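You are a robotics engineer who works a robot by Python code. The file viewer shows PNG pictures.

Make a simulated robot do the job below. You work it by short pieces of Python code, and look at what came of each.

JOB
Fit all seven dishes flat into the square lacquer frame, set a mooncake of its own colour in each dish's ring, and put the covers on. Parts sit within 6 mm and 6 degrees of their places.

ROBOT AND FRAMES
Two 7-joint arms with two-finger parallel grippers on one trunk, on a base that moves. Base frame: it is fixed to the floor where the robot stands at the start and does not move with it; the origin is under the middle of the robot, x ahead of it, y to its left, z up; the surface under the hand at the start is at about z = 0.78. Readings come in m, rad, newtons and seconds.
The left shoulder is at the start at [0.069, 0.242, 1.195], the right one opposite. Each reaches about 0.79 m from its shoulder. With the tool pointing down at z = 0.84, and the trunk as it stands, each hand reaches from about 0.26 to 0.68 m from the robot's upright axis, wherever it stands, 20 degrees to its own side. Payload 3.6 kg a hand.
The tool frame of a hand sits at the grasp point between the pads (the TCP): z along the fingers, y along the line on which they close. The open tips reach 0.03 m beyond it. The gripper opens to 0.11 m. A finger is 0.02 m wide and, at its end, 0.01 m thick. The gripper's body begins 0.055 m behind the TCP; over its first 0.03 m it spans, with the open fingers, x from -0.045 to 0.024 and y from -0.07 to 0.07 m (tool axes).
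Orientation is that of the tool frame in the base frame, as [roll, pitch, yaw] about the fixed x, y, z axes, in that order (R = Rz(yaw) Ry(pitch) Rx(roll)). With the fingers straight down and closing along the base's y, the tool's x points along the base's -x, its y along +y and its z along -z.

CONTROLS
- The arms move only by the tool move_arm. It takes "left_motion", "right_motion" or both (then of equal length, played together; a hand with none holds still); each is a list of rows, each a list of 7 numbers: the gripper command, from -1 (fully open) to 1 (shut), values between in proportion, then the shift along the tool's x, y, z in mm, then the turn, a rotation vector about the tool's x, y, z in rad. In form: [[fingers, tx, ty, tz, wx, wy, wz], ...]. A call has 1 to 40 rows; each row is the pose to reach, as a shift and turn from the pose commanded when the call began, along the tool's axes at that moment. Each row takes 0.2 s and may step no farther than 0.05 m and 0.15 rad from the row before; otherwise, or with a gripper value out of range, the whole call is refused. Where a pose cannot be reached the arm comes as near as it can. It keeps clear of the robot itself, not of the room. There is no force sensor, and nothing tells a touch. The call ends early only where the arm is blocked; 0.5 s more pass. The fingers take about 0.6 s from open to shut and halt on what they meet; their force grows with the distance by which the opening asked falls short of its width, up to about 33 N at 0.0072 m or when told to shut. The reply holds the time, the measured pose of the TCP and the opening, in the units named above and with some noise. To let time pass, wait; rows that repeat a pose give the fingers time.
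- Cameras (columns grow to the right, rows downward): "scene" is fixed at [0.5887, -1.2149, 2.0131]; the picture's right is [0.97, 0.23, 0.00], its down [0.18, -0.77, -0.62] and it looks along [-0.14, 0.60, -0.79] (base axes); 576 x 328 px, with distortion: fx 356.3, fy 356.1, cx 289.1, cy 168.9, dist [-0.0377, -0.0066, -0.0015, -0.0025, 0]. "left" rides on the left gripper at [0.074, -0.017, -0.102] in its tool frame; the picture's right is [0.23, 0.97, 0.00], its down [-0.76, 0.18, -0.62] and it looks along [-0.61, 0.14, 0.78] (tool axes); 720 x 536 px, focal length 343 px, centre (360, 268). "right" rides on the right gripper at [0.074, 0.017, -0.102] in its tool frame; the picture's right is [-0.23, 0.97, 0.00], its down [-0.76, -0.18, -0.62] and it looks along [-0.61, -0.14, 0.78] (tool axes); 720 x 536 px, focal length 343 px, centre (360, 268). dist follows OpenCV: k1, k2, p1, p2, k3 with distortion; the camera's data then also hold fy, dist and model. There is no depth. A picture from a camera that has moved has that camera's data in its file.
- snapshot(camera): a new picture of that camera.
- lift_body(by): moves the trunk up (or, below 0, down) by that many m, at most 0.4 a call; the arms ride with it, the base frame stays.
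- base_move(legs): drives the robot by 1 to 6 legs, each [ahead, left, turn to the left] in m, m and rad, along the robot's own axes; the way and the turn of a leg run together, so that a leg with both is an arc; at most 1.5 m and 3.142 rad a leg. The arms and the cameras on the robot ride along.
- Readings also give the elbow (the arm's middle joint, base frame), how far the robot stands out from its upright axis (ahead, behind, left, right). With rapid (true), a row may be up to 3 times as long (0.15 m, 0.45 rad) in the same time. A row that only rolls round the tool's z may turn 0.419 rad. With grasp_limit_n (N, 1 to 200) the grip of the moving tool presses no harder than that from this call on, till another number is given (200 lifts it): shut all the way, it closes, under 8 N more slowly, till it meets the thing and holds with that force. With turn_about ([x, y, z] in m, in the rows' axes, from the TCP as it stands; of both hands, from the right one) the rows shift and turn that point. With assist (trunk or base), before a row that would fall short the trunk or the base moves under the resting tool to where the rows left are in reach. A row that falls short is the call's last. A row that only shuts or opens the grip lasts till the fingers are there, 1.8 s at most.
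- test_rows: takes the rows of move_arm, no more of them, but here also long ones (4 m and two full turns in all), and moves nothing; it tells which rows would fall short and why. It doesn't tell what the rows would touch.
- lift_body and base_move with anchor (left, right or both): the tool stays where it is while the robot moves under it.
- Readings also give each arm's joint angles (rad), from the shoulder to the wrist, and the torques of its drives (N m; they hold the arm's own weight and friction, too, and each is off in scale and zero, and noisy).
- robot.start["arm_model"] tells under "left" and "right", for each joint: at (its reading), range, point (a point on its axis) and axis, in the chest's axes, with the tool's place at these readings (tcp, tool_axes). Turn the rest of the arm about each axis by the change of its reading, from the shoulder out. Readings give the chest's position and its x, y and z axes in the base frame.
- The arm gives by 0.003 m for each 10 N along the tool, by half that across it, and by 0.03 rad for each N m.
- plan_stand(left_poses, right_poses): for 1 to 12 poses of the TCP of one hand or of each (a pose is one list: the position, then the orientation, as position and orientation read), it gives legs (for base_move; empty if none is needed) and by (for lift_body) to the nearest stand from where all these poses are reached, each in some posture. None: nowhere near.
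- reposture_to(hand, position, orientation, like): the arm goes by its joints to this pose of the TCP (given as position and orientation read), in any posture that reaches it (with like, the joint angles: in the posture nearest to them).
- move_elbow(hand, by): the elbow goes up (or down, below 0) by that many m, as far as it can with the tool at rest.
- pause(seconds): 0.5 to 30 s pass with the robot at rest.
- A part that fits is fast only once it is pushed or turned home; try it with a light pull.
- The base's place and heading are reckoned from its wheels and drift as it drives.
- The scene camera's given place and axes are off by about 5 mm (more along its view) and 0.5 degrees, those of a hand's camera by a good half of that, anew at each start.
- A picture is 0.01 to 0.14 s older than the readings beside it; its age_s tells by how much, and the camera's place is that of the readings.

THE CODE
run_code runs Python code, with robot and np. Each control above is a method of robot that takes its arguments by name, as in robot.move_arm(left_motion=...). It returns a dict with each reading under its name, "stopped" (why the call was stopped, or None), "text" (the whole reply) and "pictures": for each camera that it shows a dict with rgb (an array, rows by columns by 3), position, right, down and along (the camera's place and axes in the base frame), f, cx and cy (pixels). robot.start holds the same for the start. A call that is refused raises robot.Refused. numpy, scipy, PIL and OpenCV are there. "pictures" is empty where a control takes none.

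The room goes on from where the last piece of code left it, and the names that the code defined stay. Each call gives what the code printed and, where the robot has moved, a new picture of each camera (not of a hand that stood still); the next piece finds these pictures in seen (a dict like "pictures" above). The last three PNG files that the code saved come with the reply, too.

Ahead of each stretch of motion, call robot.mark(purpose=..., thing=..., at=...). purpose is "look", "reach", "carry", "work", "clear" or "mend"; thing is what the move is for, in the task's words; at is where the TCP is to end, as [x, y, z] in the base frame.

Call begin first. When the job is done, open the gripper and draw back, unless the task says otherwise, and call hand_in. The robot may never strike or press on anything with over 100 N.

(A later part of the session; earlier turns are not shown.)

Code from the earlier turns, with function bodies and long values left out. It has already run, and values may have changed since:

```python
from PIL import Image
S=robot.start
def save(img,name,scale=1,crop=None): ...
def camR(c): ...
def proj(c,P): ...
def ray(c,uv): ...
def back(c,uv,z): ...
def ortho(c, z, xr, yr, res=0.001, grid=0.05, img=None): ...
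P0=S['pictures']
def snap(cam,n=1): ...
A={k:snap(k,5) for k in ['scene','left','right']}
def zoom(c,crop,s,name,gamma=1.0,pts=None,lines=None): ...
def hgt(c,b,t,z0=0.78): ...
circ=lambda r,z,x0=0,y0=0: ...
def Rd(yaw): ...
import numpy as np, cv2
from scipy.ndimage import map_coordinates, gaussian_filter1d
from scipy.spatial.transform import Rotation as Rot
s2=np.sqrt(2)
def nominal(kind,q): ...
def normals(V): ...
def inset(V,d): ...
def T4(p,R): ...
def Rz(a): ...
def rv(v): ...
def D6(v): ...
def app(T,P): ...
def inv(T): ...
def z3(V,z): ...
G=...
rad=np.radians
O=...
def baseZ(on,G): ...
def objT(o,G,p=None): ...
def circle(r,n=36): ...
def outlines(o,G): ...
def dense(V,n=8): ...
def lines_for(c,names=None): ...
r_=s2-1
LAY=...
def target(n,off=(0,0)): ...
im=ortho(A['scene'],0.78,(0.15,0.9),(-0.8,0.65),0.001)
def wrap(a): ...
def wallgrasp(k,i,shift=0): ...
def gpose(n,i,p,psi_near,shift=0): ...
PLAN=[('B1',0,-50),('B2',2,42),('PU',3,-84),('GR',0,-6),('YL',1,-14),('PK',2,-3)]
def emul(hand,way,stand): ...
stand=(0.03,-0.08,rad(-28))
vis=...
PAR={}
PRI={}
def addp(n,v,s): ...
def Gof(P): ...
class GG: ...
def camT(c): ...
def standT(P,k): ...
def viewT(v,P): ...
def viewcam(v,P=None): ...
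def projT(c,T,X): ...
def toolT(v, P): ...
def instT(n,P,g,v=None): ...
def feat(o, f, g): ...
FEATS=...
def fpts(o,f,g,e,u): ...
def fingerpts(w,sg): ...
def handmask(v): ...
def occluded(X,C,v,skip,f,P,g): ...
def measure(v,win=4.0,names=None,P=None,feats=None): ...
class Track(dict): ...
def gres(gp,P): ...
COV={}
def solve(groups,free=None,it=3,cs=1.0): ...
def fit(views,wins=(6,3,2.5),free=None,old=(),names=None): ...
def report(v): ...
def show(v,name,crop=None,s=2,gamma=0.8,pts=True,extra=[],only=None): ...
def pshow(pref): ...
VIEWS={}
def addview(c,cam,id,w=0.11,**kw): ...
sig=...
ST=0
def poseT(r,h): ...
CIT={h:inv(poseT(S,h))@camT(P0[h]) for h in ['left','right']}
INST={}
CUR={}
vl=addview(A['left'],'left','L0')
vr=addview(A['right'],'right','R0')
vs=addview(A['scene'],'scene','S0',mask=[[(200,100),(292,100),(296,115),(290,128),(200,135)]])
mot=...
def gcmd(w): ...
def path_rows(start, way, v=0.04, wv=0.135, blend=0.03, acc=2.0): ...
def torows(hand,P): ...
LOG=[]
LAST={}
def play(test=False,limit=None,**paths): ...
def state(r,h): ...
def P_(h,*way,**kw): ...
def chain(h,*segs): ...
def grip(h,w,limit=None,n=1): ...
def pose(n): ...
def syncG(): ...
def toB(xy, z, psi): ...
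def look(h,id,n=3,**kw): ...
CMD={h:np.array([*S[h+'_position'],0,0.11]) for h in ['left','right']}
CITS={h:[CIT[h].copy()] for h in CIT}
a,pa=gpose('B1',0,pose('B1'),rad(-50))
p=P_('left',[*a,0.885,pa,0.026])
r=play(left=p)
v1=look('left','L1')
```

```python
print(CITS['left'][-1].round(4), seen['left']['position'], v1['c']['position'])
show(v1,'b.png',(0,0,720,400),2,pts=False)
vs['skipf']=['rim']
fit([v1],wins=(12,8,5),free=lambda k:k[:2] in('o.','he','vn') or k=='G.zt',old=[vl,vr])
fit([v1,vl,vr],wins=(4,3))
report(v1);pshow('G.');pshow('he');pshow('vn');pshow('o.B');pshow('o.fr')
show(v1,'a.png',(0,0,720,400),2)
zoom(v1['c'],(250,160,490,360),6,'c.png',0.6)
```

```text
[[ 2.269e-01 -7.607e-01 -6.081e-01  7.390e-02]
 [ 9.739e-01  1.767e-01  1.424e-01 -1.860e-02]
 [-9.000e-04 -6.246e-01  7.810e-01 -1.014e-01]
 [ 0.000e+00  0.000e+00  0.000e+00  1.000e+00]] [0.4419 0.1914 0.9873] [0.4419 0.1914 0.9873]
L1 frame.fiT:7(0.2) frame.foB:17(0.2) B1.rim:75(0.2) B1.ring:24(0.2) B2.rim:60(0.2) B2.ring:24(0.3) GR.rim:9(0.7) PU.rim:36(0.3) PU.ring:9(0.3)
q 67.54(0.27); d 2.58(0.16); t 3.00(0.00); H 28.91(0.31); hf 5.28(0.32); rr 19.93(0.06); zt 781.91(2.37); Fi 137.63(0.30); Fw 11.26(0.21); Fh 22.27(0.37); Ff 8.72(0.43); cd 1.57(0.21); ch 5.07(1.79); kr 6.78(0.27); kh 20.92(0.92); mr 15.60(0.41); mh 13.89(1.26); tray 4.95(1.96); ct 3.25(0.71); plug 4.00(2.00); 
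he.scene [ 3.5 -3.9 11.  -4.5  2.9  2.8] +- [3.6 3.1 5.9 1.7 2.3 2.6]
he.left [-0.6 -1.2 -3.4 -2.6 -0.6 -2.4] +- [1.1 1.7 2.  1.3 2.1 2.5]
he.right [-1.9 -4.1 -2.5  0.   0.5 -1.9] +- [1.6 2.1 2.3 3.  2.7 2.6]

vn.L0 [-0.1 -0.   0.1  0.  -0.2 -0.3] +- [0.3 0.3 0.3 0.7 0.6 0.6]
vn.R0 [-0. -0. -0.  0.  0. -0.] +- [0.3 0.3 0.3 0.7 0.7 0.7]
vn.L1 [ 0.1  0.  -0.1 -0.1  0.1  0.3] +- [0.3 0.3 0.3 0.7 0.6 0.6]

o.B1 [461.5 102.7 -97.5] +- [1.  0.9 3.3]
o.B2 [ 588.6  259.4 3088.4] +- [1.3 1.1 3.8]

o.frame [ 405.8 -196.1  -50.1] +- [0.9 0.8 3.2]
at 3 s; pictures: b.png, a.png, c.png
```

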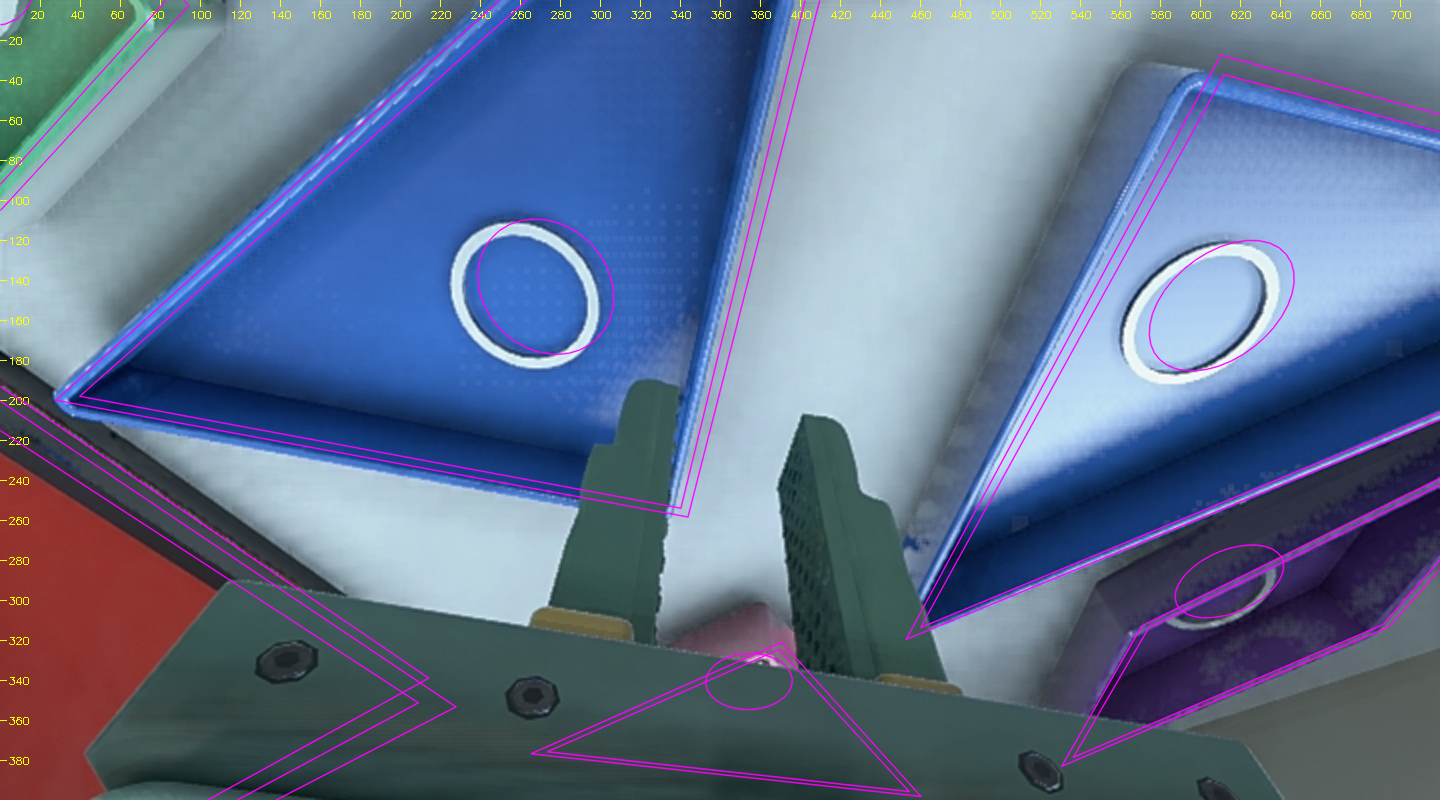

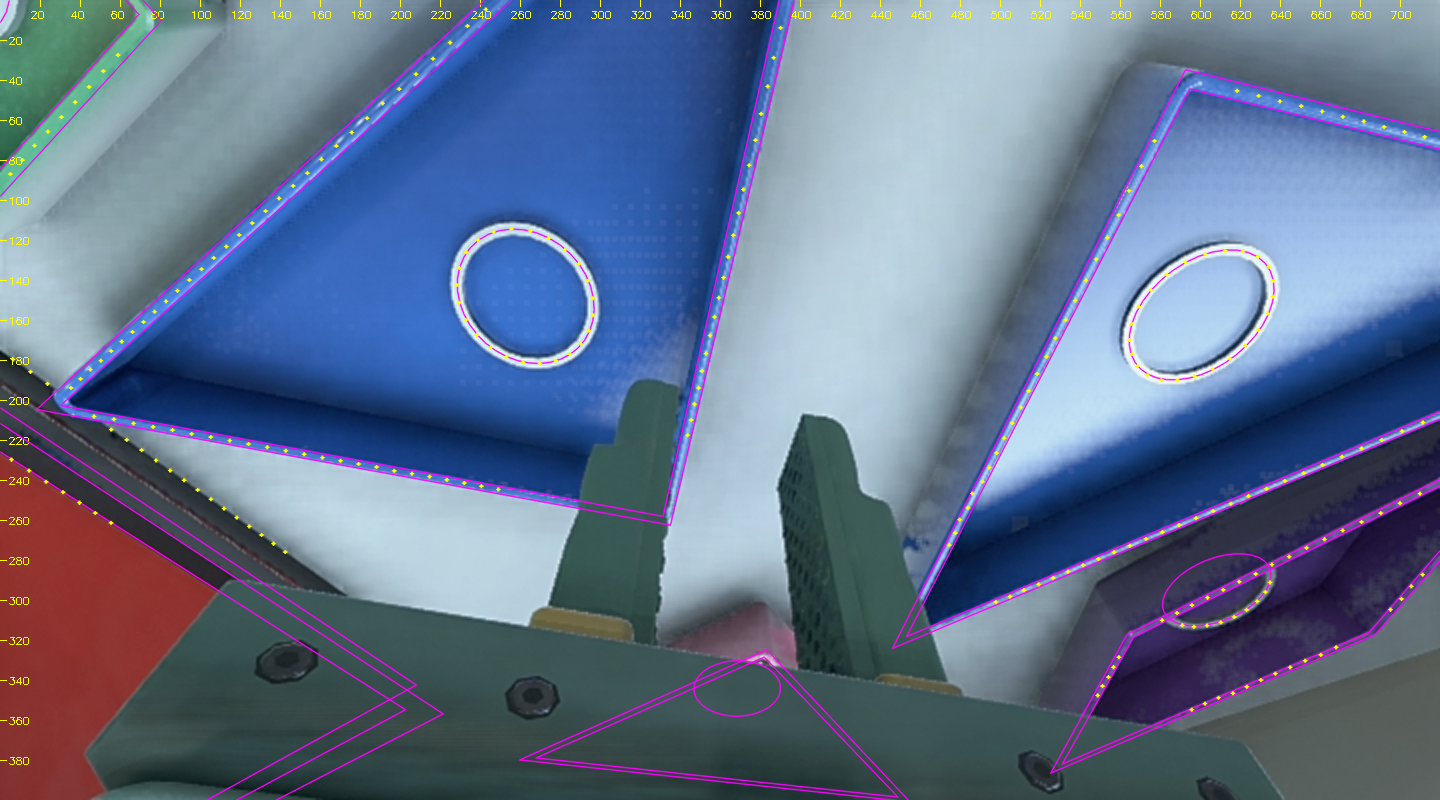

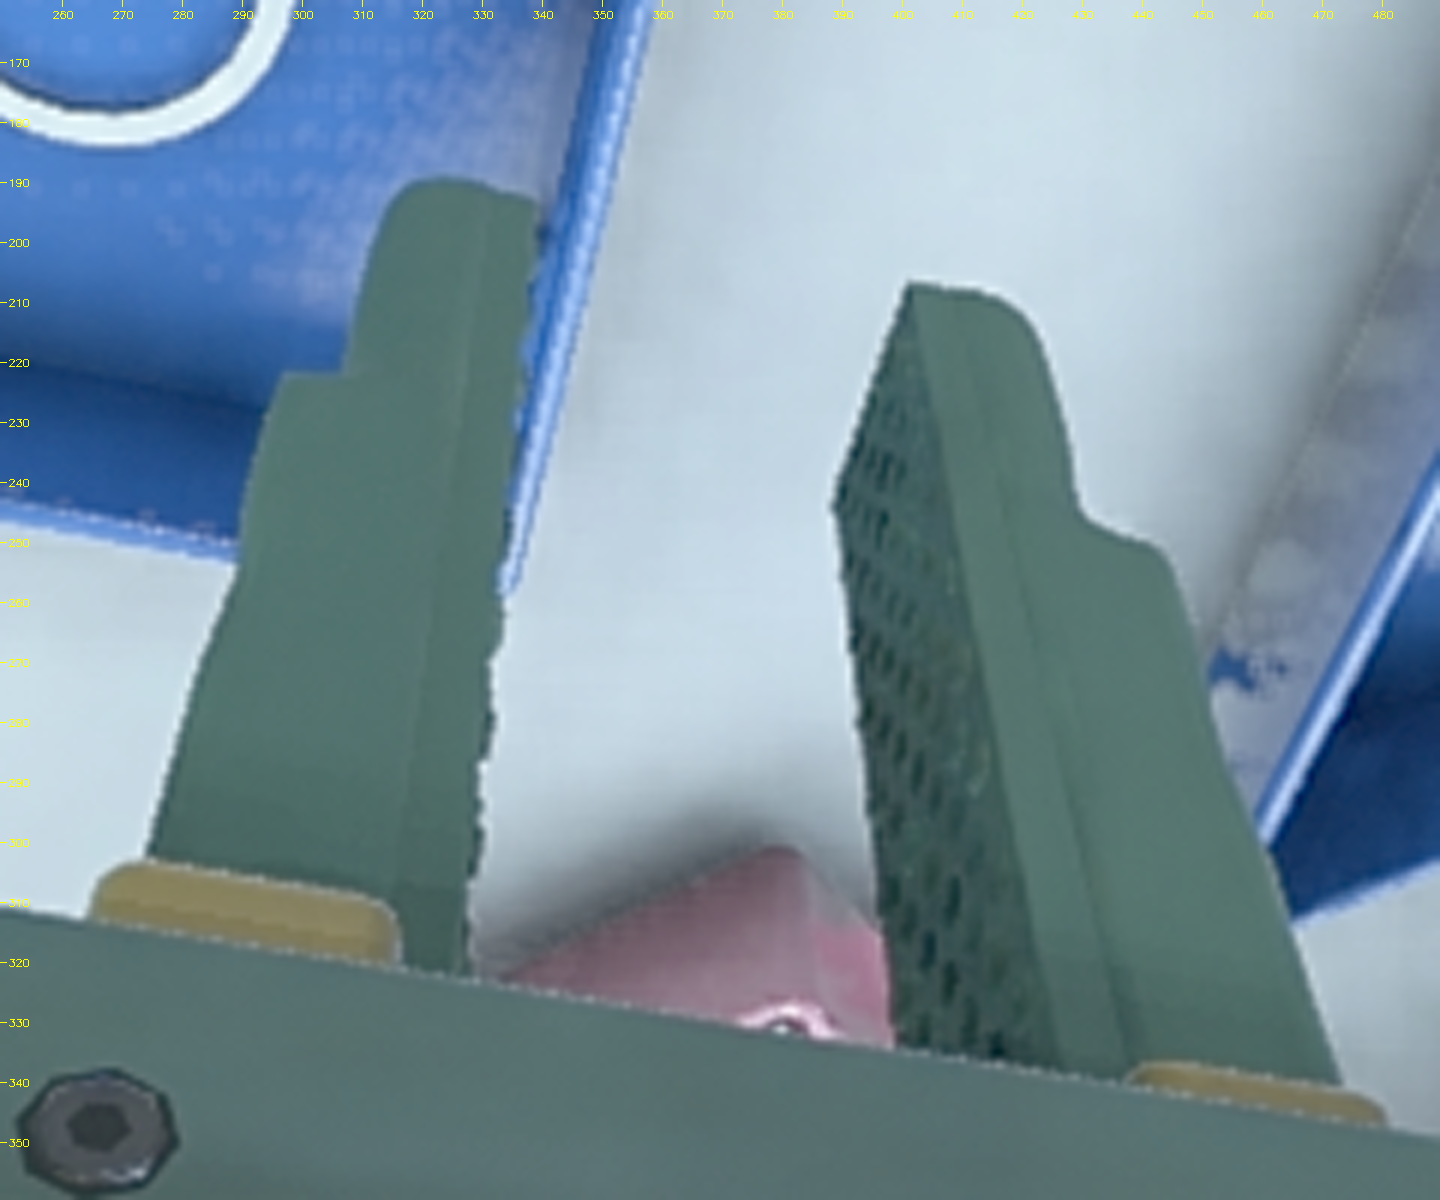

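```python
_gres=gres
def gres(gp,P):
    if 'fn' in gp: return gp['fn'](P)
    return _gres(gp,P)
def updCIT():
    M=np.diag([1,-1,1,1.]); Mc=np.diag([-1,1,1,1.])
    al=CITS['left']+[M@T@Mc for T in CITS['right']]
    p=np.mean([T[:3,3] for T in al],0); R=Rot.from_matrix([T[:3,:3] for T in al]).mean().as_matrix()
    a=R[:,2]; r=np.cross([0,0,1],a); r/=np.linalg.norm(r); r*=np.sign(r@R[:,0]); R=np.array([r,np.cross(a,r),a]).T
    hh=np.hypot(p[0],p[1]); p[:2]=-a[:2]/np.linalg.norm(a[:2])*hh
    CIT['left']=T4(p,R); CIT['right']=M@CIT['left']@Mc
updCIT(); print(CIT['left'].round(4))
addp('tip',[0.01,0.0,0.03],np.array([0.0005,0.0004,0.0007]))
TIPG=[]
def tipgroup(h,w,obs):
    c=A[h]
    def fn(P):
        T=CIT[h]@D6(P['he.'+h]); t=P['tip']
        X=np.array([[sx*t[0],sy*(w/2+t[1]),t[2]] for sx,sy,_ in obs])
        return ((projT(c,T,X)-np.array([o[2] for o in obs]))/0.8).ravel()
    TIPG.append(dict(fn=fn,h=h)); return fn
tipgroup('left',0.0257,[(1,-1,(339.7,192.3)),(1,1,(400.6,206.4)),(-1,1,(388.3,244.5))])
tipgroup('left',0.11,[(1,-1,(237,170.8)),(1,1,(489.8,225.9))])
for g in TIPG: print((g['fn'](PAR)*0.8).round(1))
TV=dict(gr=TIPG)
fit([v1,vl,vr],wins=(3,),old=[TV])
for g in TIPG: print((g['fn'](PAR)*0.8).round(1))
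pshow('G.');pshow('he');pshow('tip');pshow('o.B');pshow('o.fr')
# finger profile in the plane x=+0.01
T=CIT['left']@D6(PAR['he.left']); cc=dict(A['left']); cc['position']=T[:3,3]; cc['right'],cc['down'],cc['along']=T[:3,:3].T
for uv in [(409,208),(416,210),(422,217),(426,228),(429.5,245),(443,251),(450,275),(461,302)]:
    d=ray(cc,uv)[0]; X=T[:3,3]+d*(0.01-T[0,3])/d[0]; print(uv,'thick %.1f z %.1f'%((X[1]-0.01285)*1000,X[2]*1000))
zoom(A['right'],(180,200,300,300),10,'a.png',0.6);zoom(A['right'],(460,140,580,240),10,'b.png',0.6)
```

```text
[[ 0.2298 -0.761  -0.6067  0.0746]
 [ 0.9732  0.1797  0.1432 -0.0176]
 [-0.     -0.6233  0.782  -0.1018]
 [ 0.      0.      0.      1.    ]]
[-1.8  2.2 -5.   0.6 -5.1 -0.8]
[-0.3  1.8 -5.4  0.3]
[-0.   0.9 -0.7 -0.1 -1.7 -0.1]
[ 0.1 -0.  -0.3 -0. ]
q 67.32(0.24); d 2.55(0.16); t 3.00(0.00); H 28.89(0.31); hf 5.31(0.32); rr 19.88(0.05); zt 781.21(1.07); Fi 137.42(0.27); Fw 11.28(0.21); Fh 22.20(0.36); Ff 8.71(0.43); cd 1.53(0.21); ch 5.21(1.78); kr 6.89(0.27); kh 20.67(0.91); mr 15.57(0.41); mh 13.84(1.25); tray 4.95(1.96); ct 3.30(0.71); plug 4.00(2.00); 
he.scene [ 3.5 -3.9 11.  -4.5  2.9  2.8] +- [3.6 3.1 5.9 1.7 2.3 2.6]
he.left [-1.9 -1.1 -1.8 -1.7  0.2 -3.5] +- [0.3 0.5 1.1 1.2 1.3 1.7]
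he.right [-1.9 -4.2 -0.4 -0.5  0.8 -2.4] +- [1.5 1.8 1.5 2.9 2.6 2.2]

tip [10.3  0.4 29.9] +- [0.2 0.3 0.7]

o.B1 [461.7 101.4 -96. ] +- [0.5 0.4 2.1]
o.B2 [ 588.2  257.9 3089.7] +- [0.6 0.6 2.9]

o.frame [ 406.5 -196.8  -48.4] +- [0.7 0.5 2.1]

(409, 208) thick 4.7 z 30.7
(416, 210) thick 7.9 z 30.3
(422, 217) thick 9.9 z 25.1
(426, 228) thick 10.3 z 16.5
(429.5, 245) thick 9.8 z 4.2
(443, 251) thick 14.8 z 2.0
(450, 275) thick 14.6 z -12.1
(461, 302) thick 15.4 z -25.1
at 3 s; pictures: a.png, b.png
```

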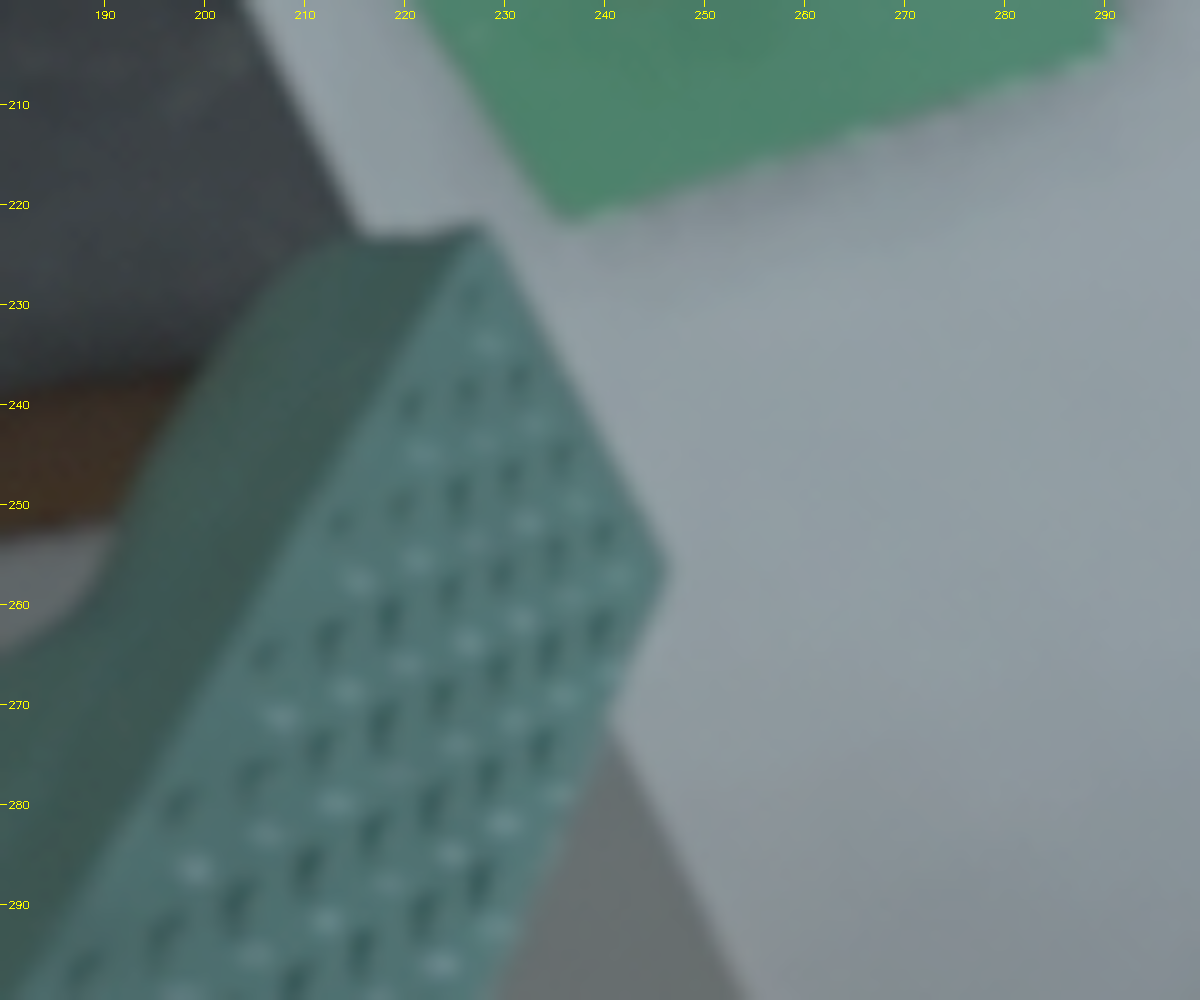

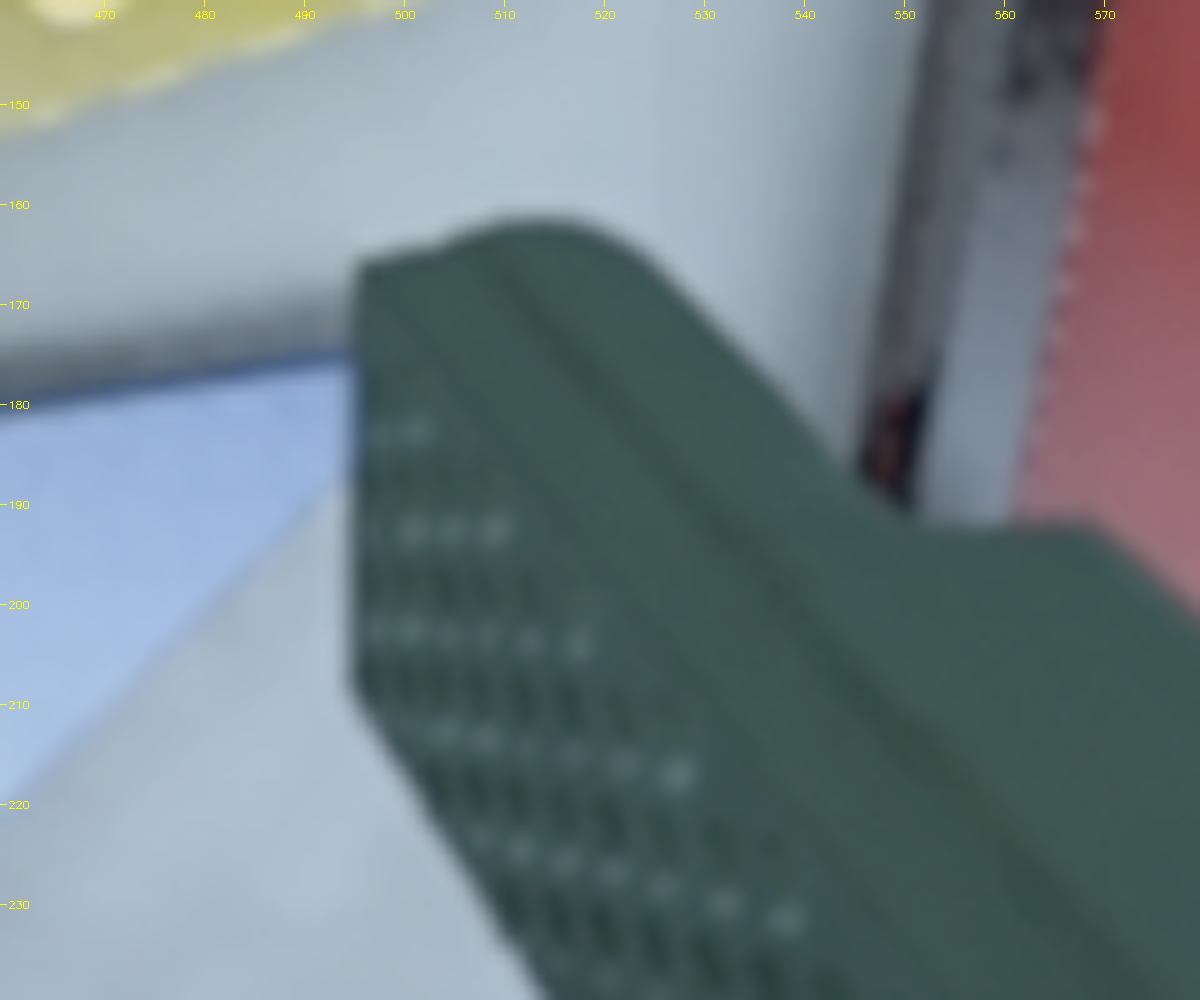

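```python
tipgroup('right',0.11,[(1,-1,(227.7,221.5)),(-1,-1,(246.7,256.3)),(1,1,(495,166)),(-1,1,(494.8,209))])
fit([v1,vl,vr],wins=(3,),old=[TV]); pshow('he'); print((TIPG[-1]['fn'](PAR)*0.8).round(1))
syncG()
a,pa=gpose('B1',0,pose('B1'),rad(-50)); print(a,np.degrees(pa))
zg=G['zt']+G['H']-0.018+0.03
robot.mark(purpose='reach',thing='near blue dish',at=[*map(float,a),zg])
r=play(left=P_('left',[*a,0.862,pa,0.026],[*a,zg,pa,0.026],v=0.022))
v2=look('left','L2')
r=grip('left',0.0)
v3=look('left','L3')
fit([v2],wins=(6,3),old=[v1,vl,vr,TV]); report(v2); pshow('G.');pshow('he.l');pshow('o.B');pshow('vn')
show(v2,'a.png',(0,0,720,400),2);show(v3,'b.png',(0,0,720,400),2)
```

```text
he.scene [ 3.5 -3.9 11.  -4.5  2.9  2.8] +- [3.6 3.1 5.9 1.7 2.3 2.6]
he.left [-2.1 -1.1 -1.9 -2.1  1.1 -5.1] +- [0.3 0.5 1.  1.2 1.3 1.6]
he.right [-2.1 -1.5  0.7  2.   2.2 -4.1] +- [0.5 1.3 1.4 2.7 2.1 2. ]

[ 9.1  4.9  9.   5.9  0.2  6.5 -0.2  7.5]
[0.49792094 0.14087012] -50.394104533616506
left t=4.4 cmd [0.4979 0.1409 0.8224] -50.4 err mm [ 0.1 -0.4  0.6] mrad [ 3.  4. -0.] w 0.0255 q [ 1.34  0.51 -1.62  1.52  1.73 -1.6   0.65] elb [0.34 0.37 1.09]
left t=5.0 cmd [0.4979 0.1409 0.8224] -50.4 err mm [-0.3 -0.8  0.3] mrad [ 4.  3. -0.] w 0.0031 q [ 1.34  0.51 -1.62  1.52  1.73 -1.6   0.66] elb [0.34 0.37 1.09]
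L2 B1.rim:46(0.3) B1.ring:17(0.2) B2.rim:32(0.2) B2.ring:17(0.2) PU.rim:2(0.1)
q 67.35(0.22); d 2.52(0.15); t 3.00(0.00); H 28.88(0.30); hf 5.20(0.32); rr 19.88(0.04); zt 781.47(0.99); Fi 137.41(0.21); Fw 11.22(0.21); Fh 22.30(0.36); Ff 8.68(0.43); cd 1.48(0.21); ch 5.32(1.76); kr 6.85(0.27); kh 21.05(0.92); mr 15.57(0.41); mh 13.85(1.26); tray 4.96(1.96); ct 2.94(0.71); plug 4.00(2.00); 
he.left [-2.3 -0.9 -2.3 -1.8  2.4 -6. ] +- [0.2 0.5 1.  1.1 1.1 1.4]

o.B1 [461.5 101.5 -92.4] +- [0.4 0.3 1.8]
o.B2 [ 587.4  258.4 3092.5] +- [0.5 0.5 2.5]

vn.L0 [-0.2 -0.2  0.4  0.2 -0.2 -0.6] +- [0.3 0.3 0.3 0.6 0.6 0.6]
vn.R0 [-0.1 -0.2 -0.   0.3 -0.  -0.2] +- [0.3 0.3 0.3 0.7 0.7 0.7]
vn.L1 [ 0.3 -0.2 -0.1  0.   0.2  0. ] +- [0.2 0.2 0.2 0.6 0.6 0.5]
vn.L2 [-0.   0.4 -0.3 -0.3  0.2  0.4] +- [0.2 0.2 0.2 0.6 0.6 0.5]
vn.L3 [0. 0. 0. 0. 0. 0.] +- [0.]
at 5 s; pictures: scene, left, a.png, b.png
```

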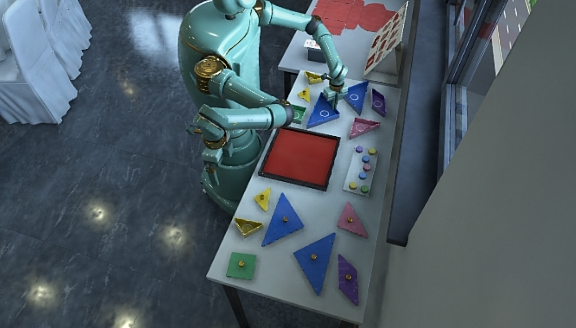

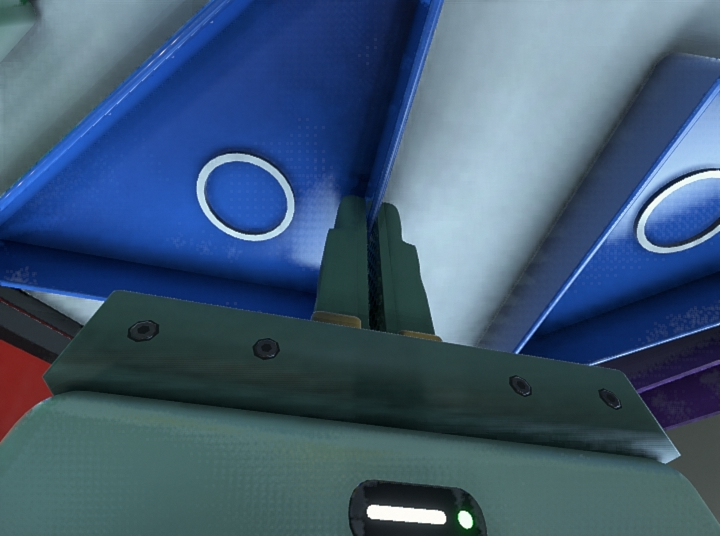

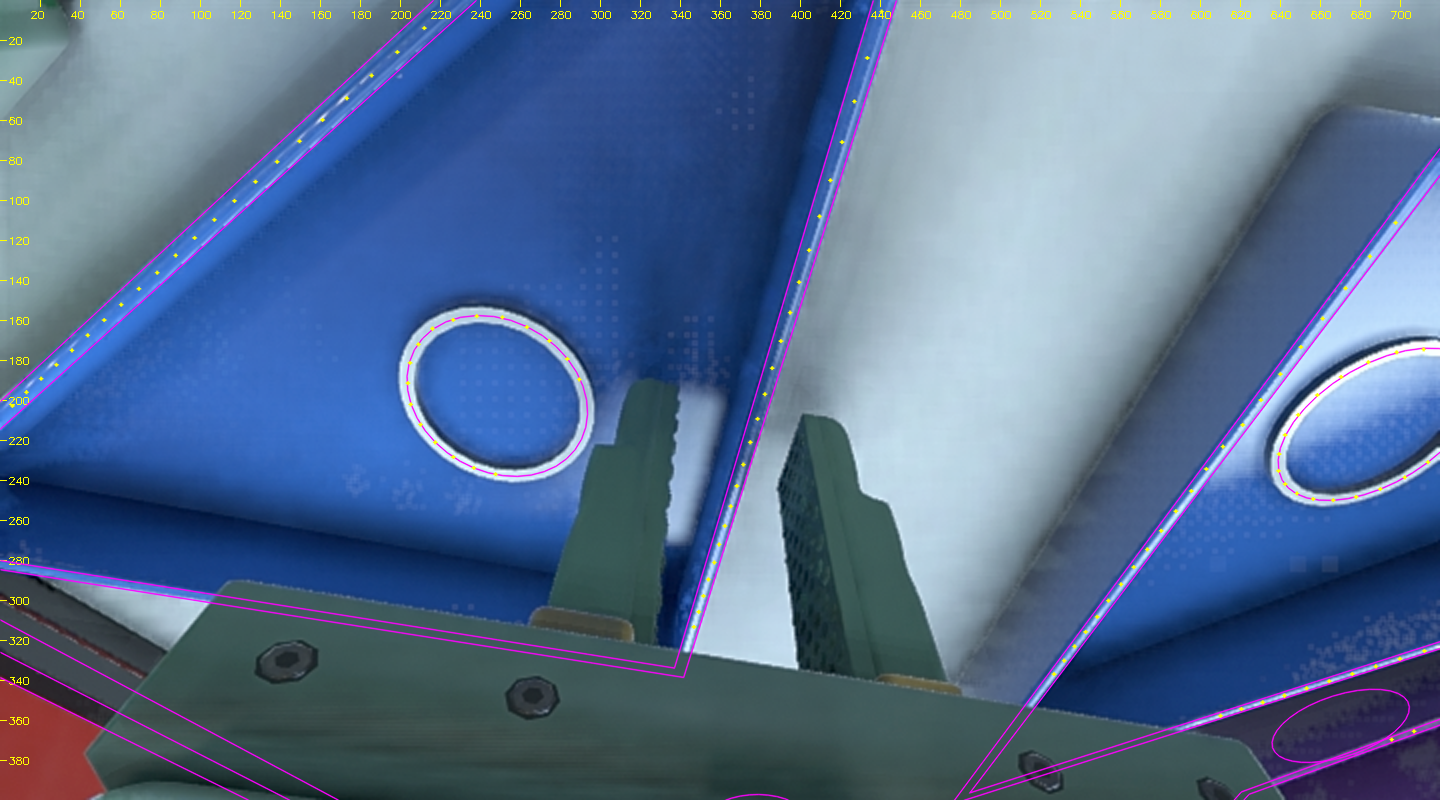

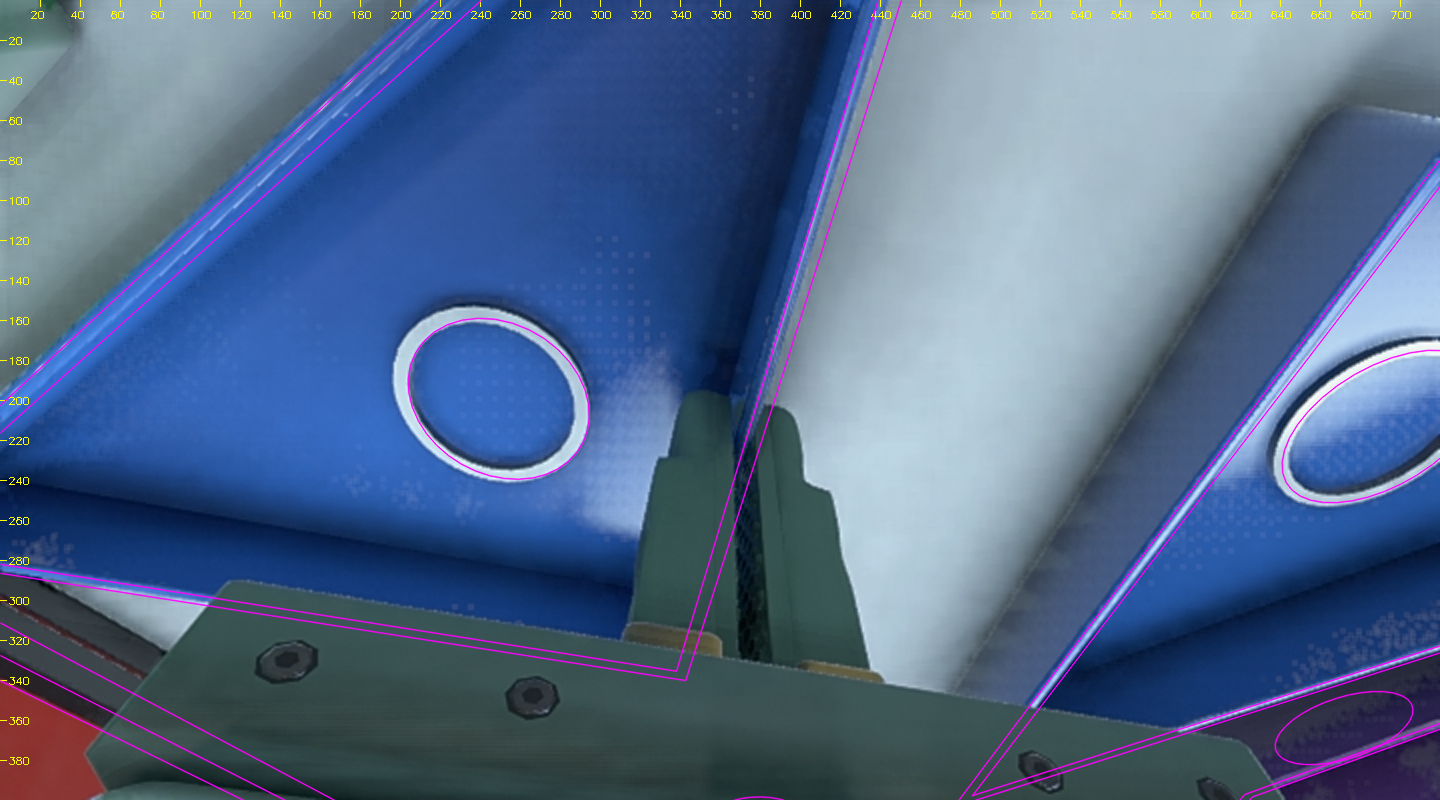

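```python
src=vis[vis.index('def solve'):vis.index('def fit')].replace("w=1/(1+(r/cs)**2);","w=1/(1+(r/cs)**2) if 'fn' not in gp else np.ones(len(r));")
exec(src)
HELD={}
def newinst(n,tag,on,p,s,T0=None):
    k=n+'@'+tag; INST[k]=dict(k=O[n]['k'],c=O[n]['c'],on=on,T0=T0); CUR[n]=k; addp('o.'+k,p,s); return k
def take(n,v):
    T0=inv(toolT(v,PAR))@instT(CUR[n],PAR,Gof(PAR)); HELD[v['cam']]=n
    return newinst(n,'h'+v['id'],'hand',np.zeros(6),np.array([.002,.002,.002,.03,.03,.02]),T0)
def inhand(n): k=CUR[n]; return INST[k]['T0']@D6(PAR['o.'+k])
def tool_for(n,tp,zbase,psi_near):
    # upright tool pose that puts the held thing at planar pose tp with its base at zbase
    Th=inhand(n); M=Rd(0).as_matrix()@Th[:3,:3]; y0=np.arctan2(M[1,0],M[0,0])
    psi=psi_near+wrap(tp[2]-y0-psi_near); p=np.array([tp[0],tp[1],zbase])-Rd(psi).apply(Th[:3,3])
    return p[:2],p[2],psi
def allviews(): return [v for v in VIEWS.values() if v.get('gr') and v['cam']!='scene' and not v.get('off')]+[TV]
def heldinfo(n,v):
    T=instT(CUR[n],PAR,Gof(PAR),v); o=O[n]; V=nominal(o['k'],G['q']) if o['k']!='C' else circle(G['mr'],4)
    print('held',n,'d',(PAR['o.'+CUR[n]]*1000).round(1),'+-',(COV['o.'+CUR[n]]*1000).round(1),'corner z',app(T,z3(V,0))[:,2].round(4))
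    return T
take('B1',v3); v3['inst']=list(CUR.values())
fit([v3],wins=(8,4),free=lambda k:k in('vn.L3','o.'+CUR['B1'])); report(v3); heldinfo('B1',v3)
syncG()
b,zb,pb=tool_for('B1',target('B1'),G['zt']+G['Ff'],CMD['left'][3]); print(b,zb,np.degrees(pb))
c0=CMD['left']
robot.mark(purpose='carry',thing='near blue dish',at=[*map(float,b),float(zb)])
r=play(left=P_('left',[c0[0],c0[1],0.885,c0[3],0],[*b,0.885,pb,0],[*b,0.862,pb,0],v=0.035,blend=0.02))
take('B1',v3)
v4=look('left','L4')
fit([v4],wins=(10,6,3),free=lambda k:k in('vn.L4','o.'+CUR['B1'],'o.frame'),old=[vl,v1])
fit([v4],wins=(3,),old=[v for v in allviews() if v is not v4])
report(v4); heldinfo('B1',v4); pshow('G.');pshow('he');pshow('o.fr');pshow('vn')
show(v4,'a.png',(0,0,720,400),2)
```

```text
L3 B1@hL3.rim:32(0.1) B1@hL3.ring:24(0.1) B2.rim:33(0.2) B2.ring:17(0.1) PU.rim:2(0.4)
held B1 d [-1.3 -1.  -0.4  3.6  3.3  1. ] +- [0.1 0.2 0.3 7.8 6.  2.5] corner z [0.7811 0.782  0.781 ]
[ 0.36376017 -0.15284184] 0.8313806997753492 -47.830858655065605
left t=8.1 cmd [ 0.3638 -0.1528  0.862 ] -47.8 err mm [-1.3 -0.4  0.9] mrad [ 9. -1.  1.] w 0.0032 q [ 1.44 -0.28 -1.75  1.31  1.85 -1.69  1.31] elb [0.35 0.13 1.11]
Traceback (most recent call last):
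  File "code15", line 28, in <module>
    take('B1',v3)
    ~~~~^^^^^^^^^
  File "code15", line 8, in take
    T0=inv(toolT(v,PAR))@instT(CUR[n],PAR,Gof(PAR)); HELD[v['cam']]=n
                         ~~~~~^^^^^^^^^^^^^^^^^^^^^
TypeError: 'NoneType' object is not subscriptable
at 8 s; pictures: scene, left
```

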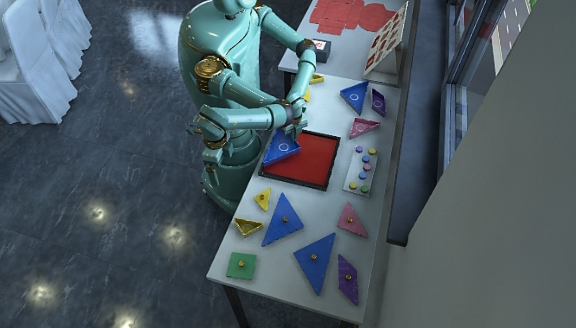

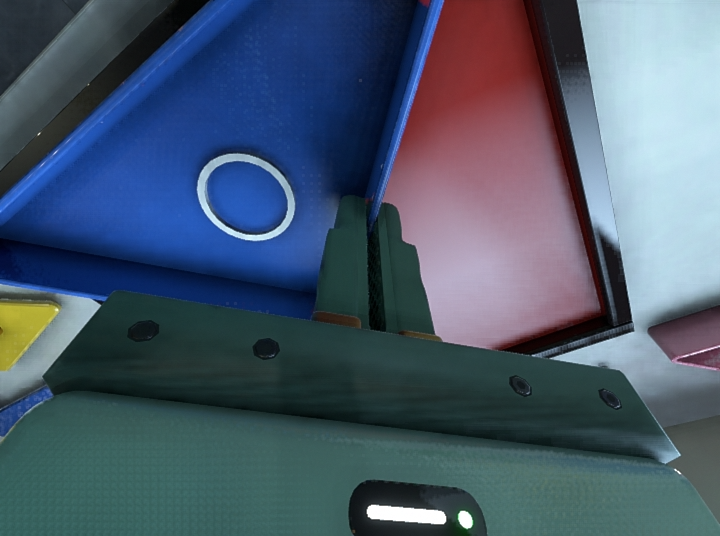

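```python
def retake(n,tag):
    return newinst(n,'h'+tag,'hand',np.zeros(6),np.array([.001,.001,.001,.02,.02,.01]),inhand(n))
retake('B1','L4')
v4=look('left','L4')
fit([v4],wins=(10,6,3),free=lambda k:k in('vn.L4','o.'+CUR['B1'],'o.frame'),old=[vl,v1])
fit([v4],wins=(3,),old=[v for v in allviews() if v is not v4])
report(v4); heldinfo('B1',v4); pshow('G.');pshow('he');pshow('o.fr');pshow('vn')
print((TIPG[-1]['fn'](PAR)*0.8).round(1))
show(v4,'a.png',(0,0,720,400),2)
zoom(v4['c'],(500,220,720,390),6,'b.png',0.6)
show(v4,'c.png',(0,0,240,200),6,gamma=0.5)
```

```text
L4 frame.fiB:46(0.9) frame.foT:71(0.5) B1@hL4.rim:33(0.1) B1@hL4.ring:24(0.1) PK.rim:11(0.3)
held B1 d [ 0.5  0.1  0.1  1.4 -2.8  3.4] +- [0.3 0.3 0.7 7.9 5.9 2.6] corner z [0.822 0.823 0.82 ]
q 67.28(0.21); d 2.58(0.15); t 3.00(0.00); H 28.40(0.28); hf 4.77(0.29); rr 19.81(0.03); zt 781.86(0.67); Fi 136.72(0.18); Fw 11.89(0.18); Fh 21.59(0.34); Ff 8.55(0.36); cd 1.55(0.21); ch 3.94(1.74); kr 6.83(0.27); kh 21.06(0.91); mr 15.53(0.41); mh 13.78(1.26); tray 4.92(1.96); ct 2.68(0.71); plug 4.00(2.00); 
he.scene [ 3.5 -3.9 11.  -4.5  2.9  2.8] +- [3.6 3.1 5.9 1.7 2.3 2.6]
he.left [-2.5 -0.8 -1.6 -1.4  3.5 -6.7] +- [0.2 0.4 0.6 1.  0.9 1. ]
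he.right [-0.6  0.8  4.6  4.1  5.7 -8.2] +- [0.3 0.5 0.7 2.1 1.7 1.5]

o.frame [ 407.7 -196.5  -44.5] +- [0.4 0.3 1.4]

vn.L0 [-0.4 -0.3  0.7  0.3 -0.5 -0.5] +- [0.3 0.3 0.2 0.6 0.5 0.5]
vn.R0 [-0.4 -0.3 -0.3  0.4 -0.2 -0.3] +- [0.3 0.3 0.3 0.7 0.7 0.7]
vn.L1 [ 0.1 -0.3 -0.3  0.1 -0.4 -0.2] +- [0.2 0.2 0.2 0.6 0.5 0.5]
vn.L2 [-0.2  0.3 -0.6 -0.2  0.   0.3] +- [0.2 0.2 0.2 0.6 0.6 0.5]
vn.L3 [ 0.1  0.3 -0.1 -0.2  0.2  0.2] +- [0.2 0.2 0.2 0.6 0.6 0.6]
vn.L4 [ 0.6  0.   0.4  0.   0.9 -0. ] +- [0.2 0.3 0.2 0.6 0.6 0.6]

[ 1.  -0.5  1.1  0.5 -0.1 -0.1 -0.7  1. ]
at 8 s; pictures: a.png, b.png, c.png
```

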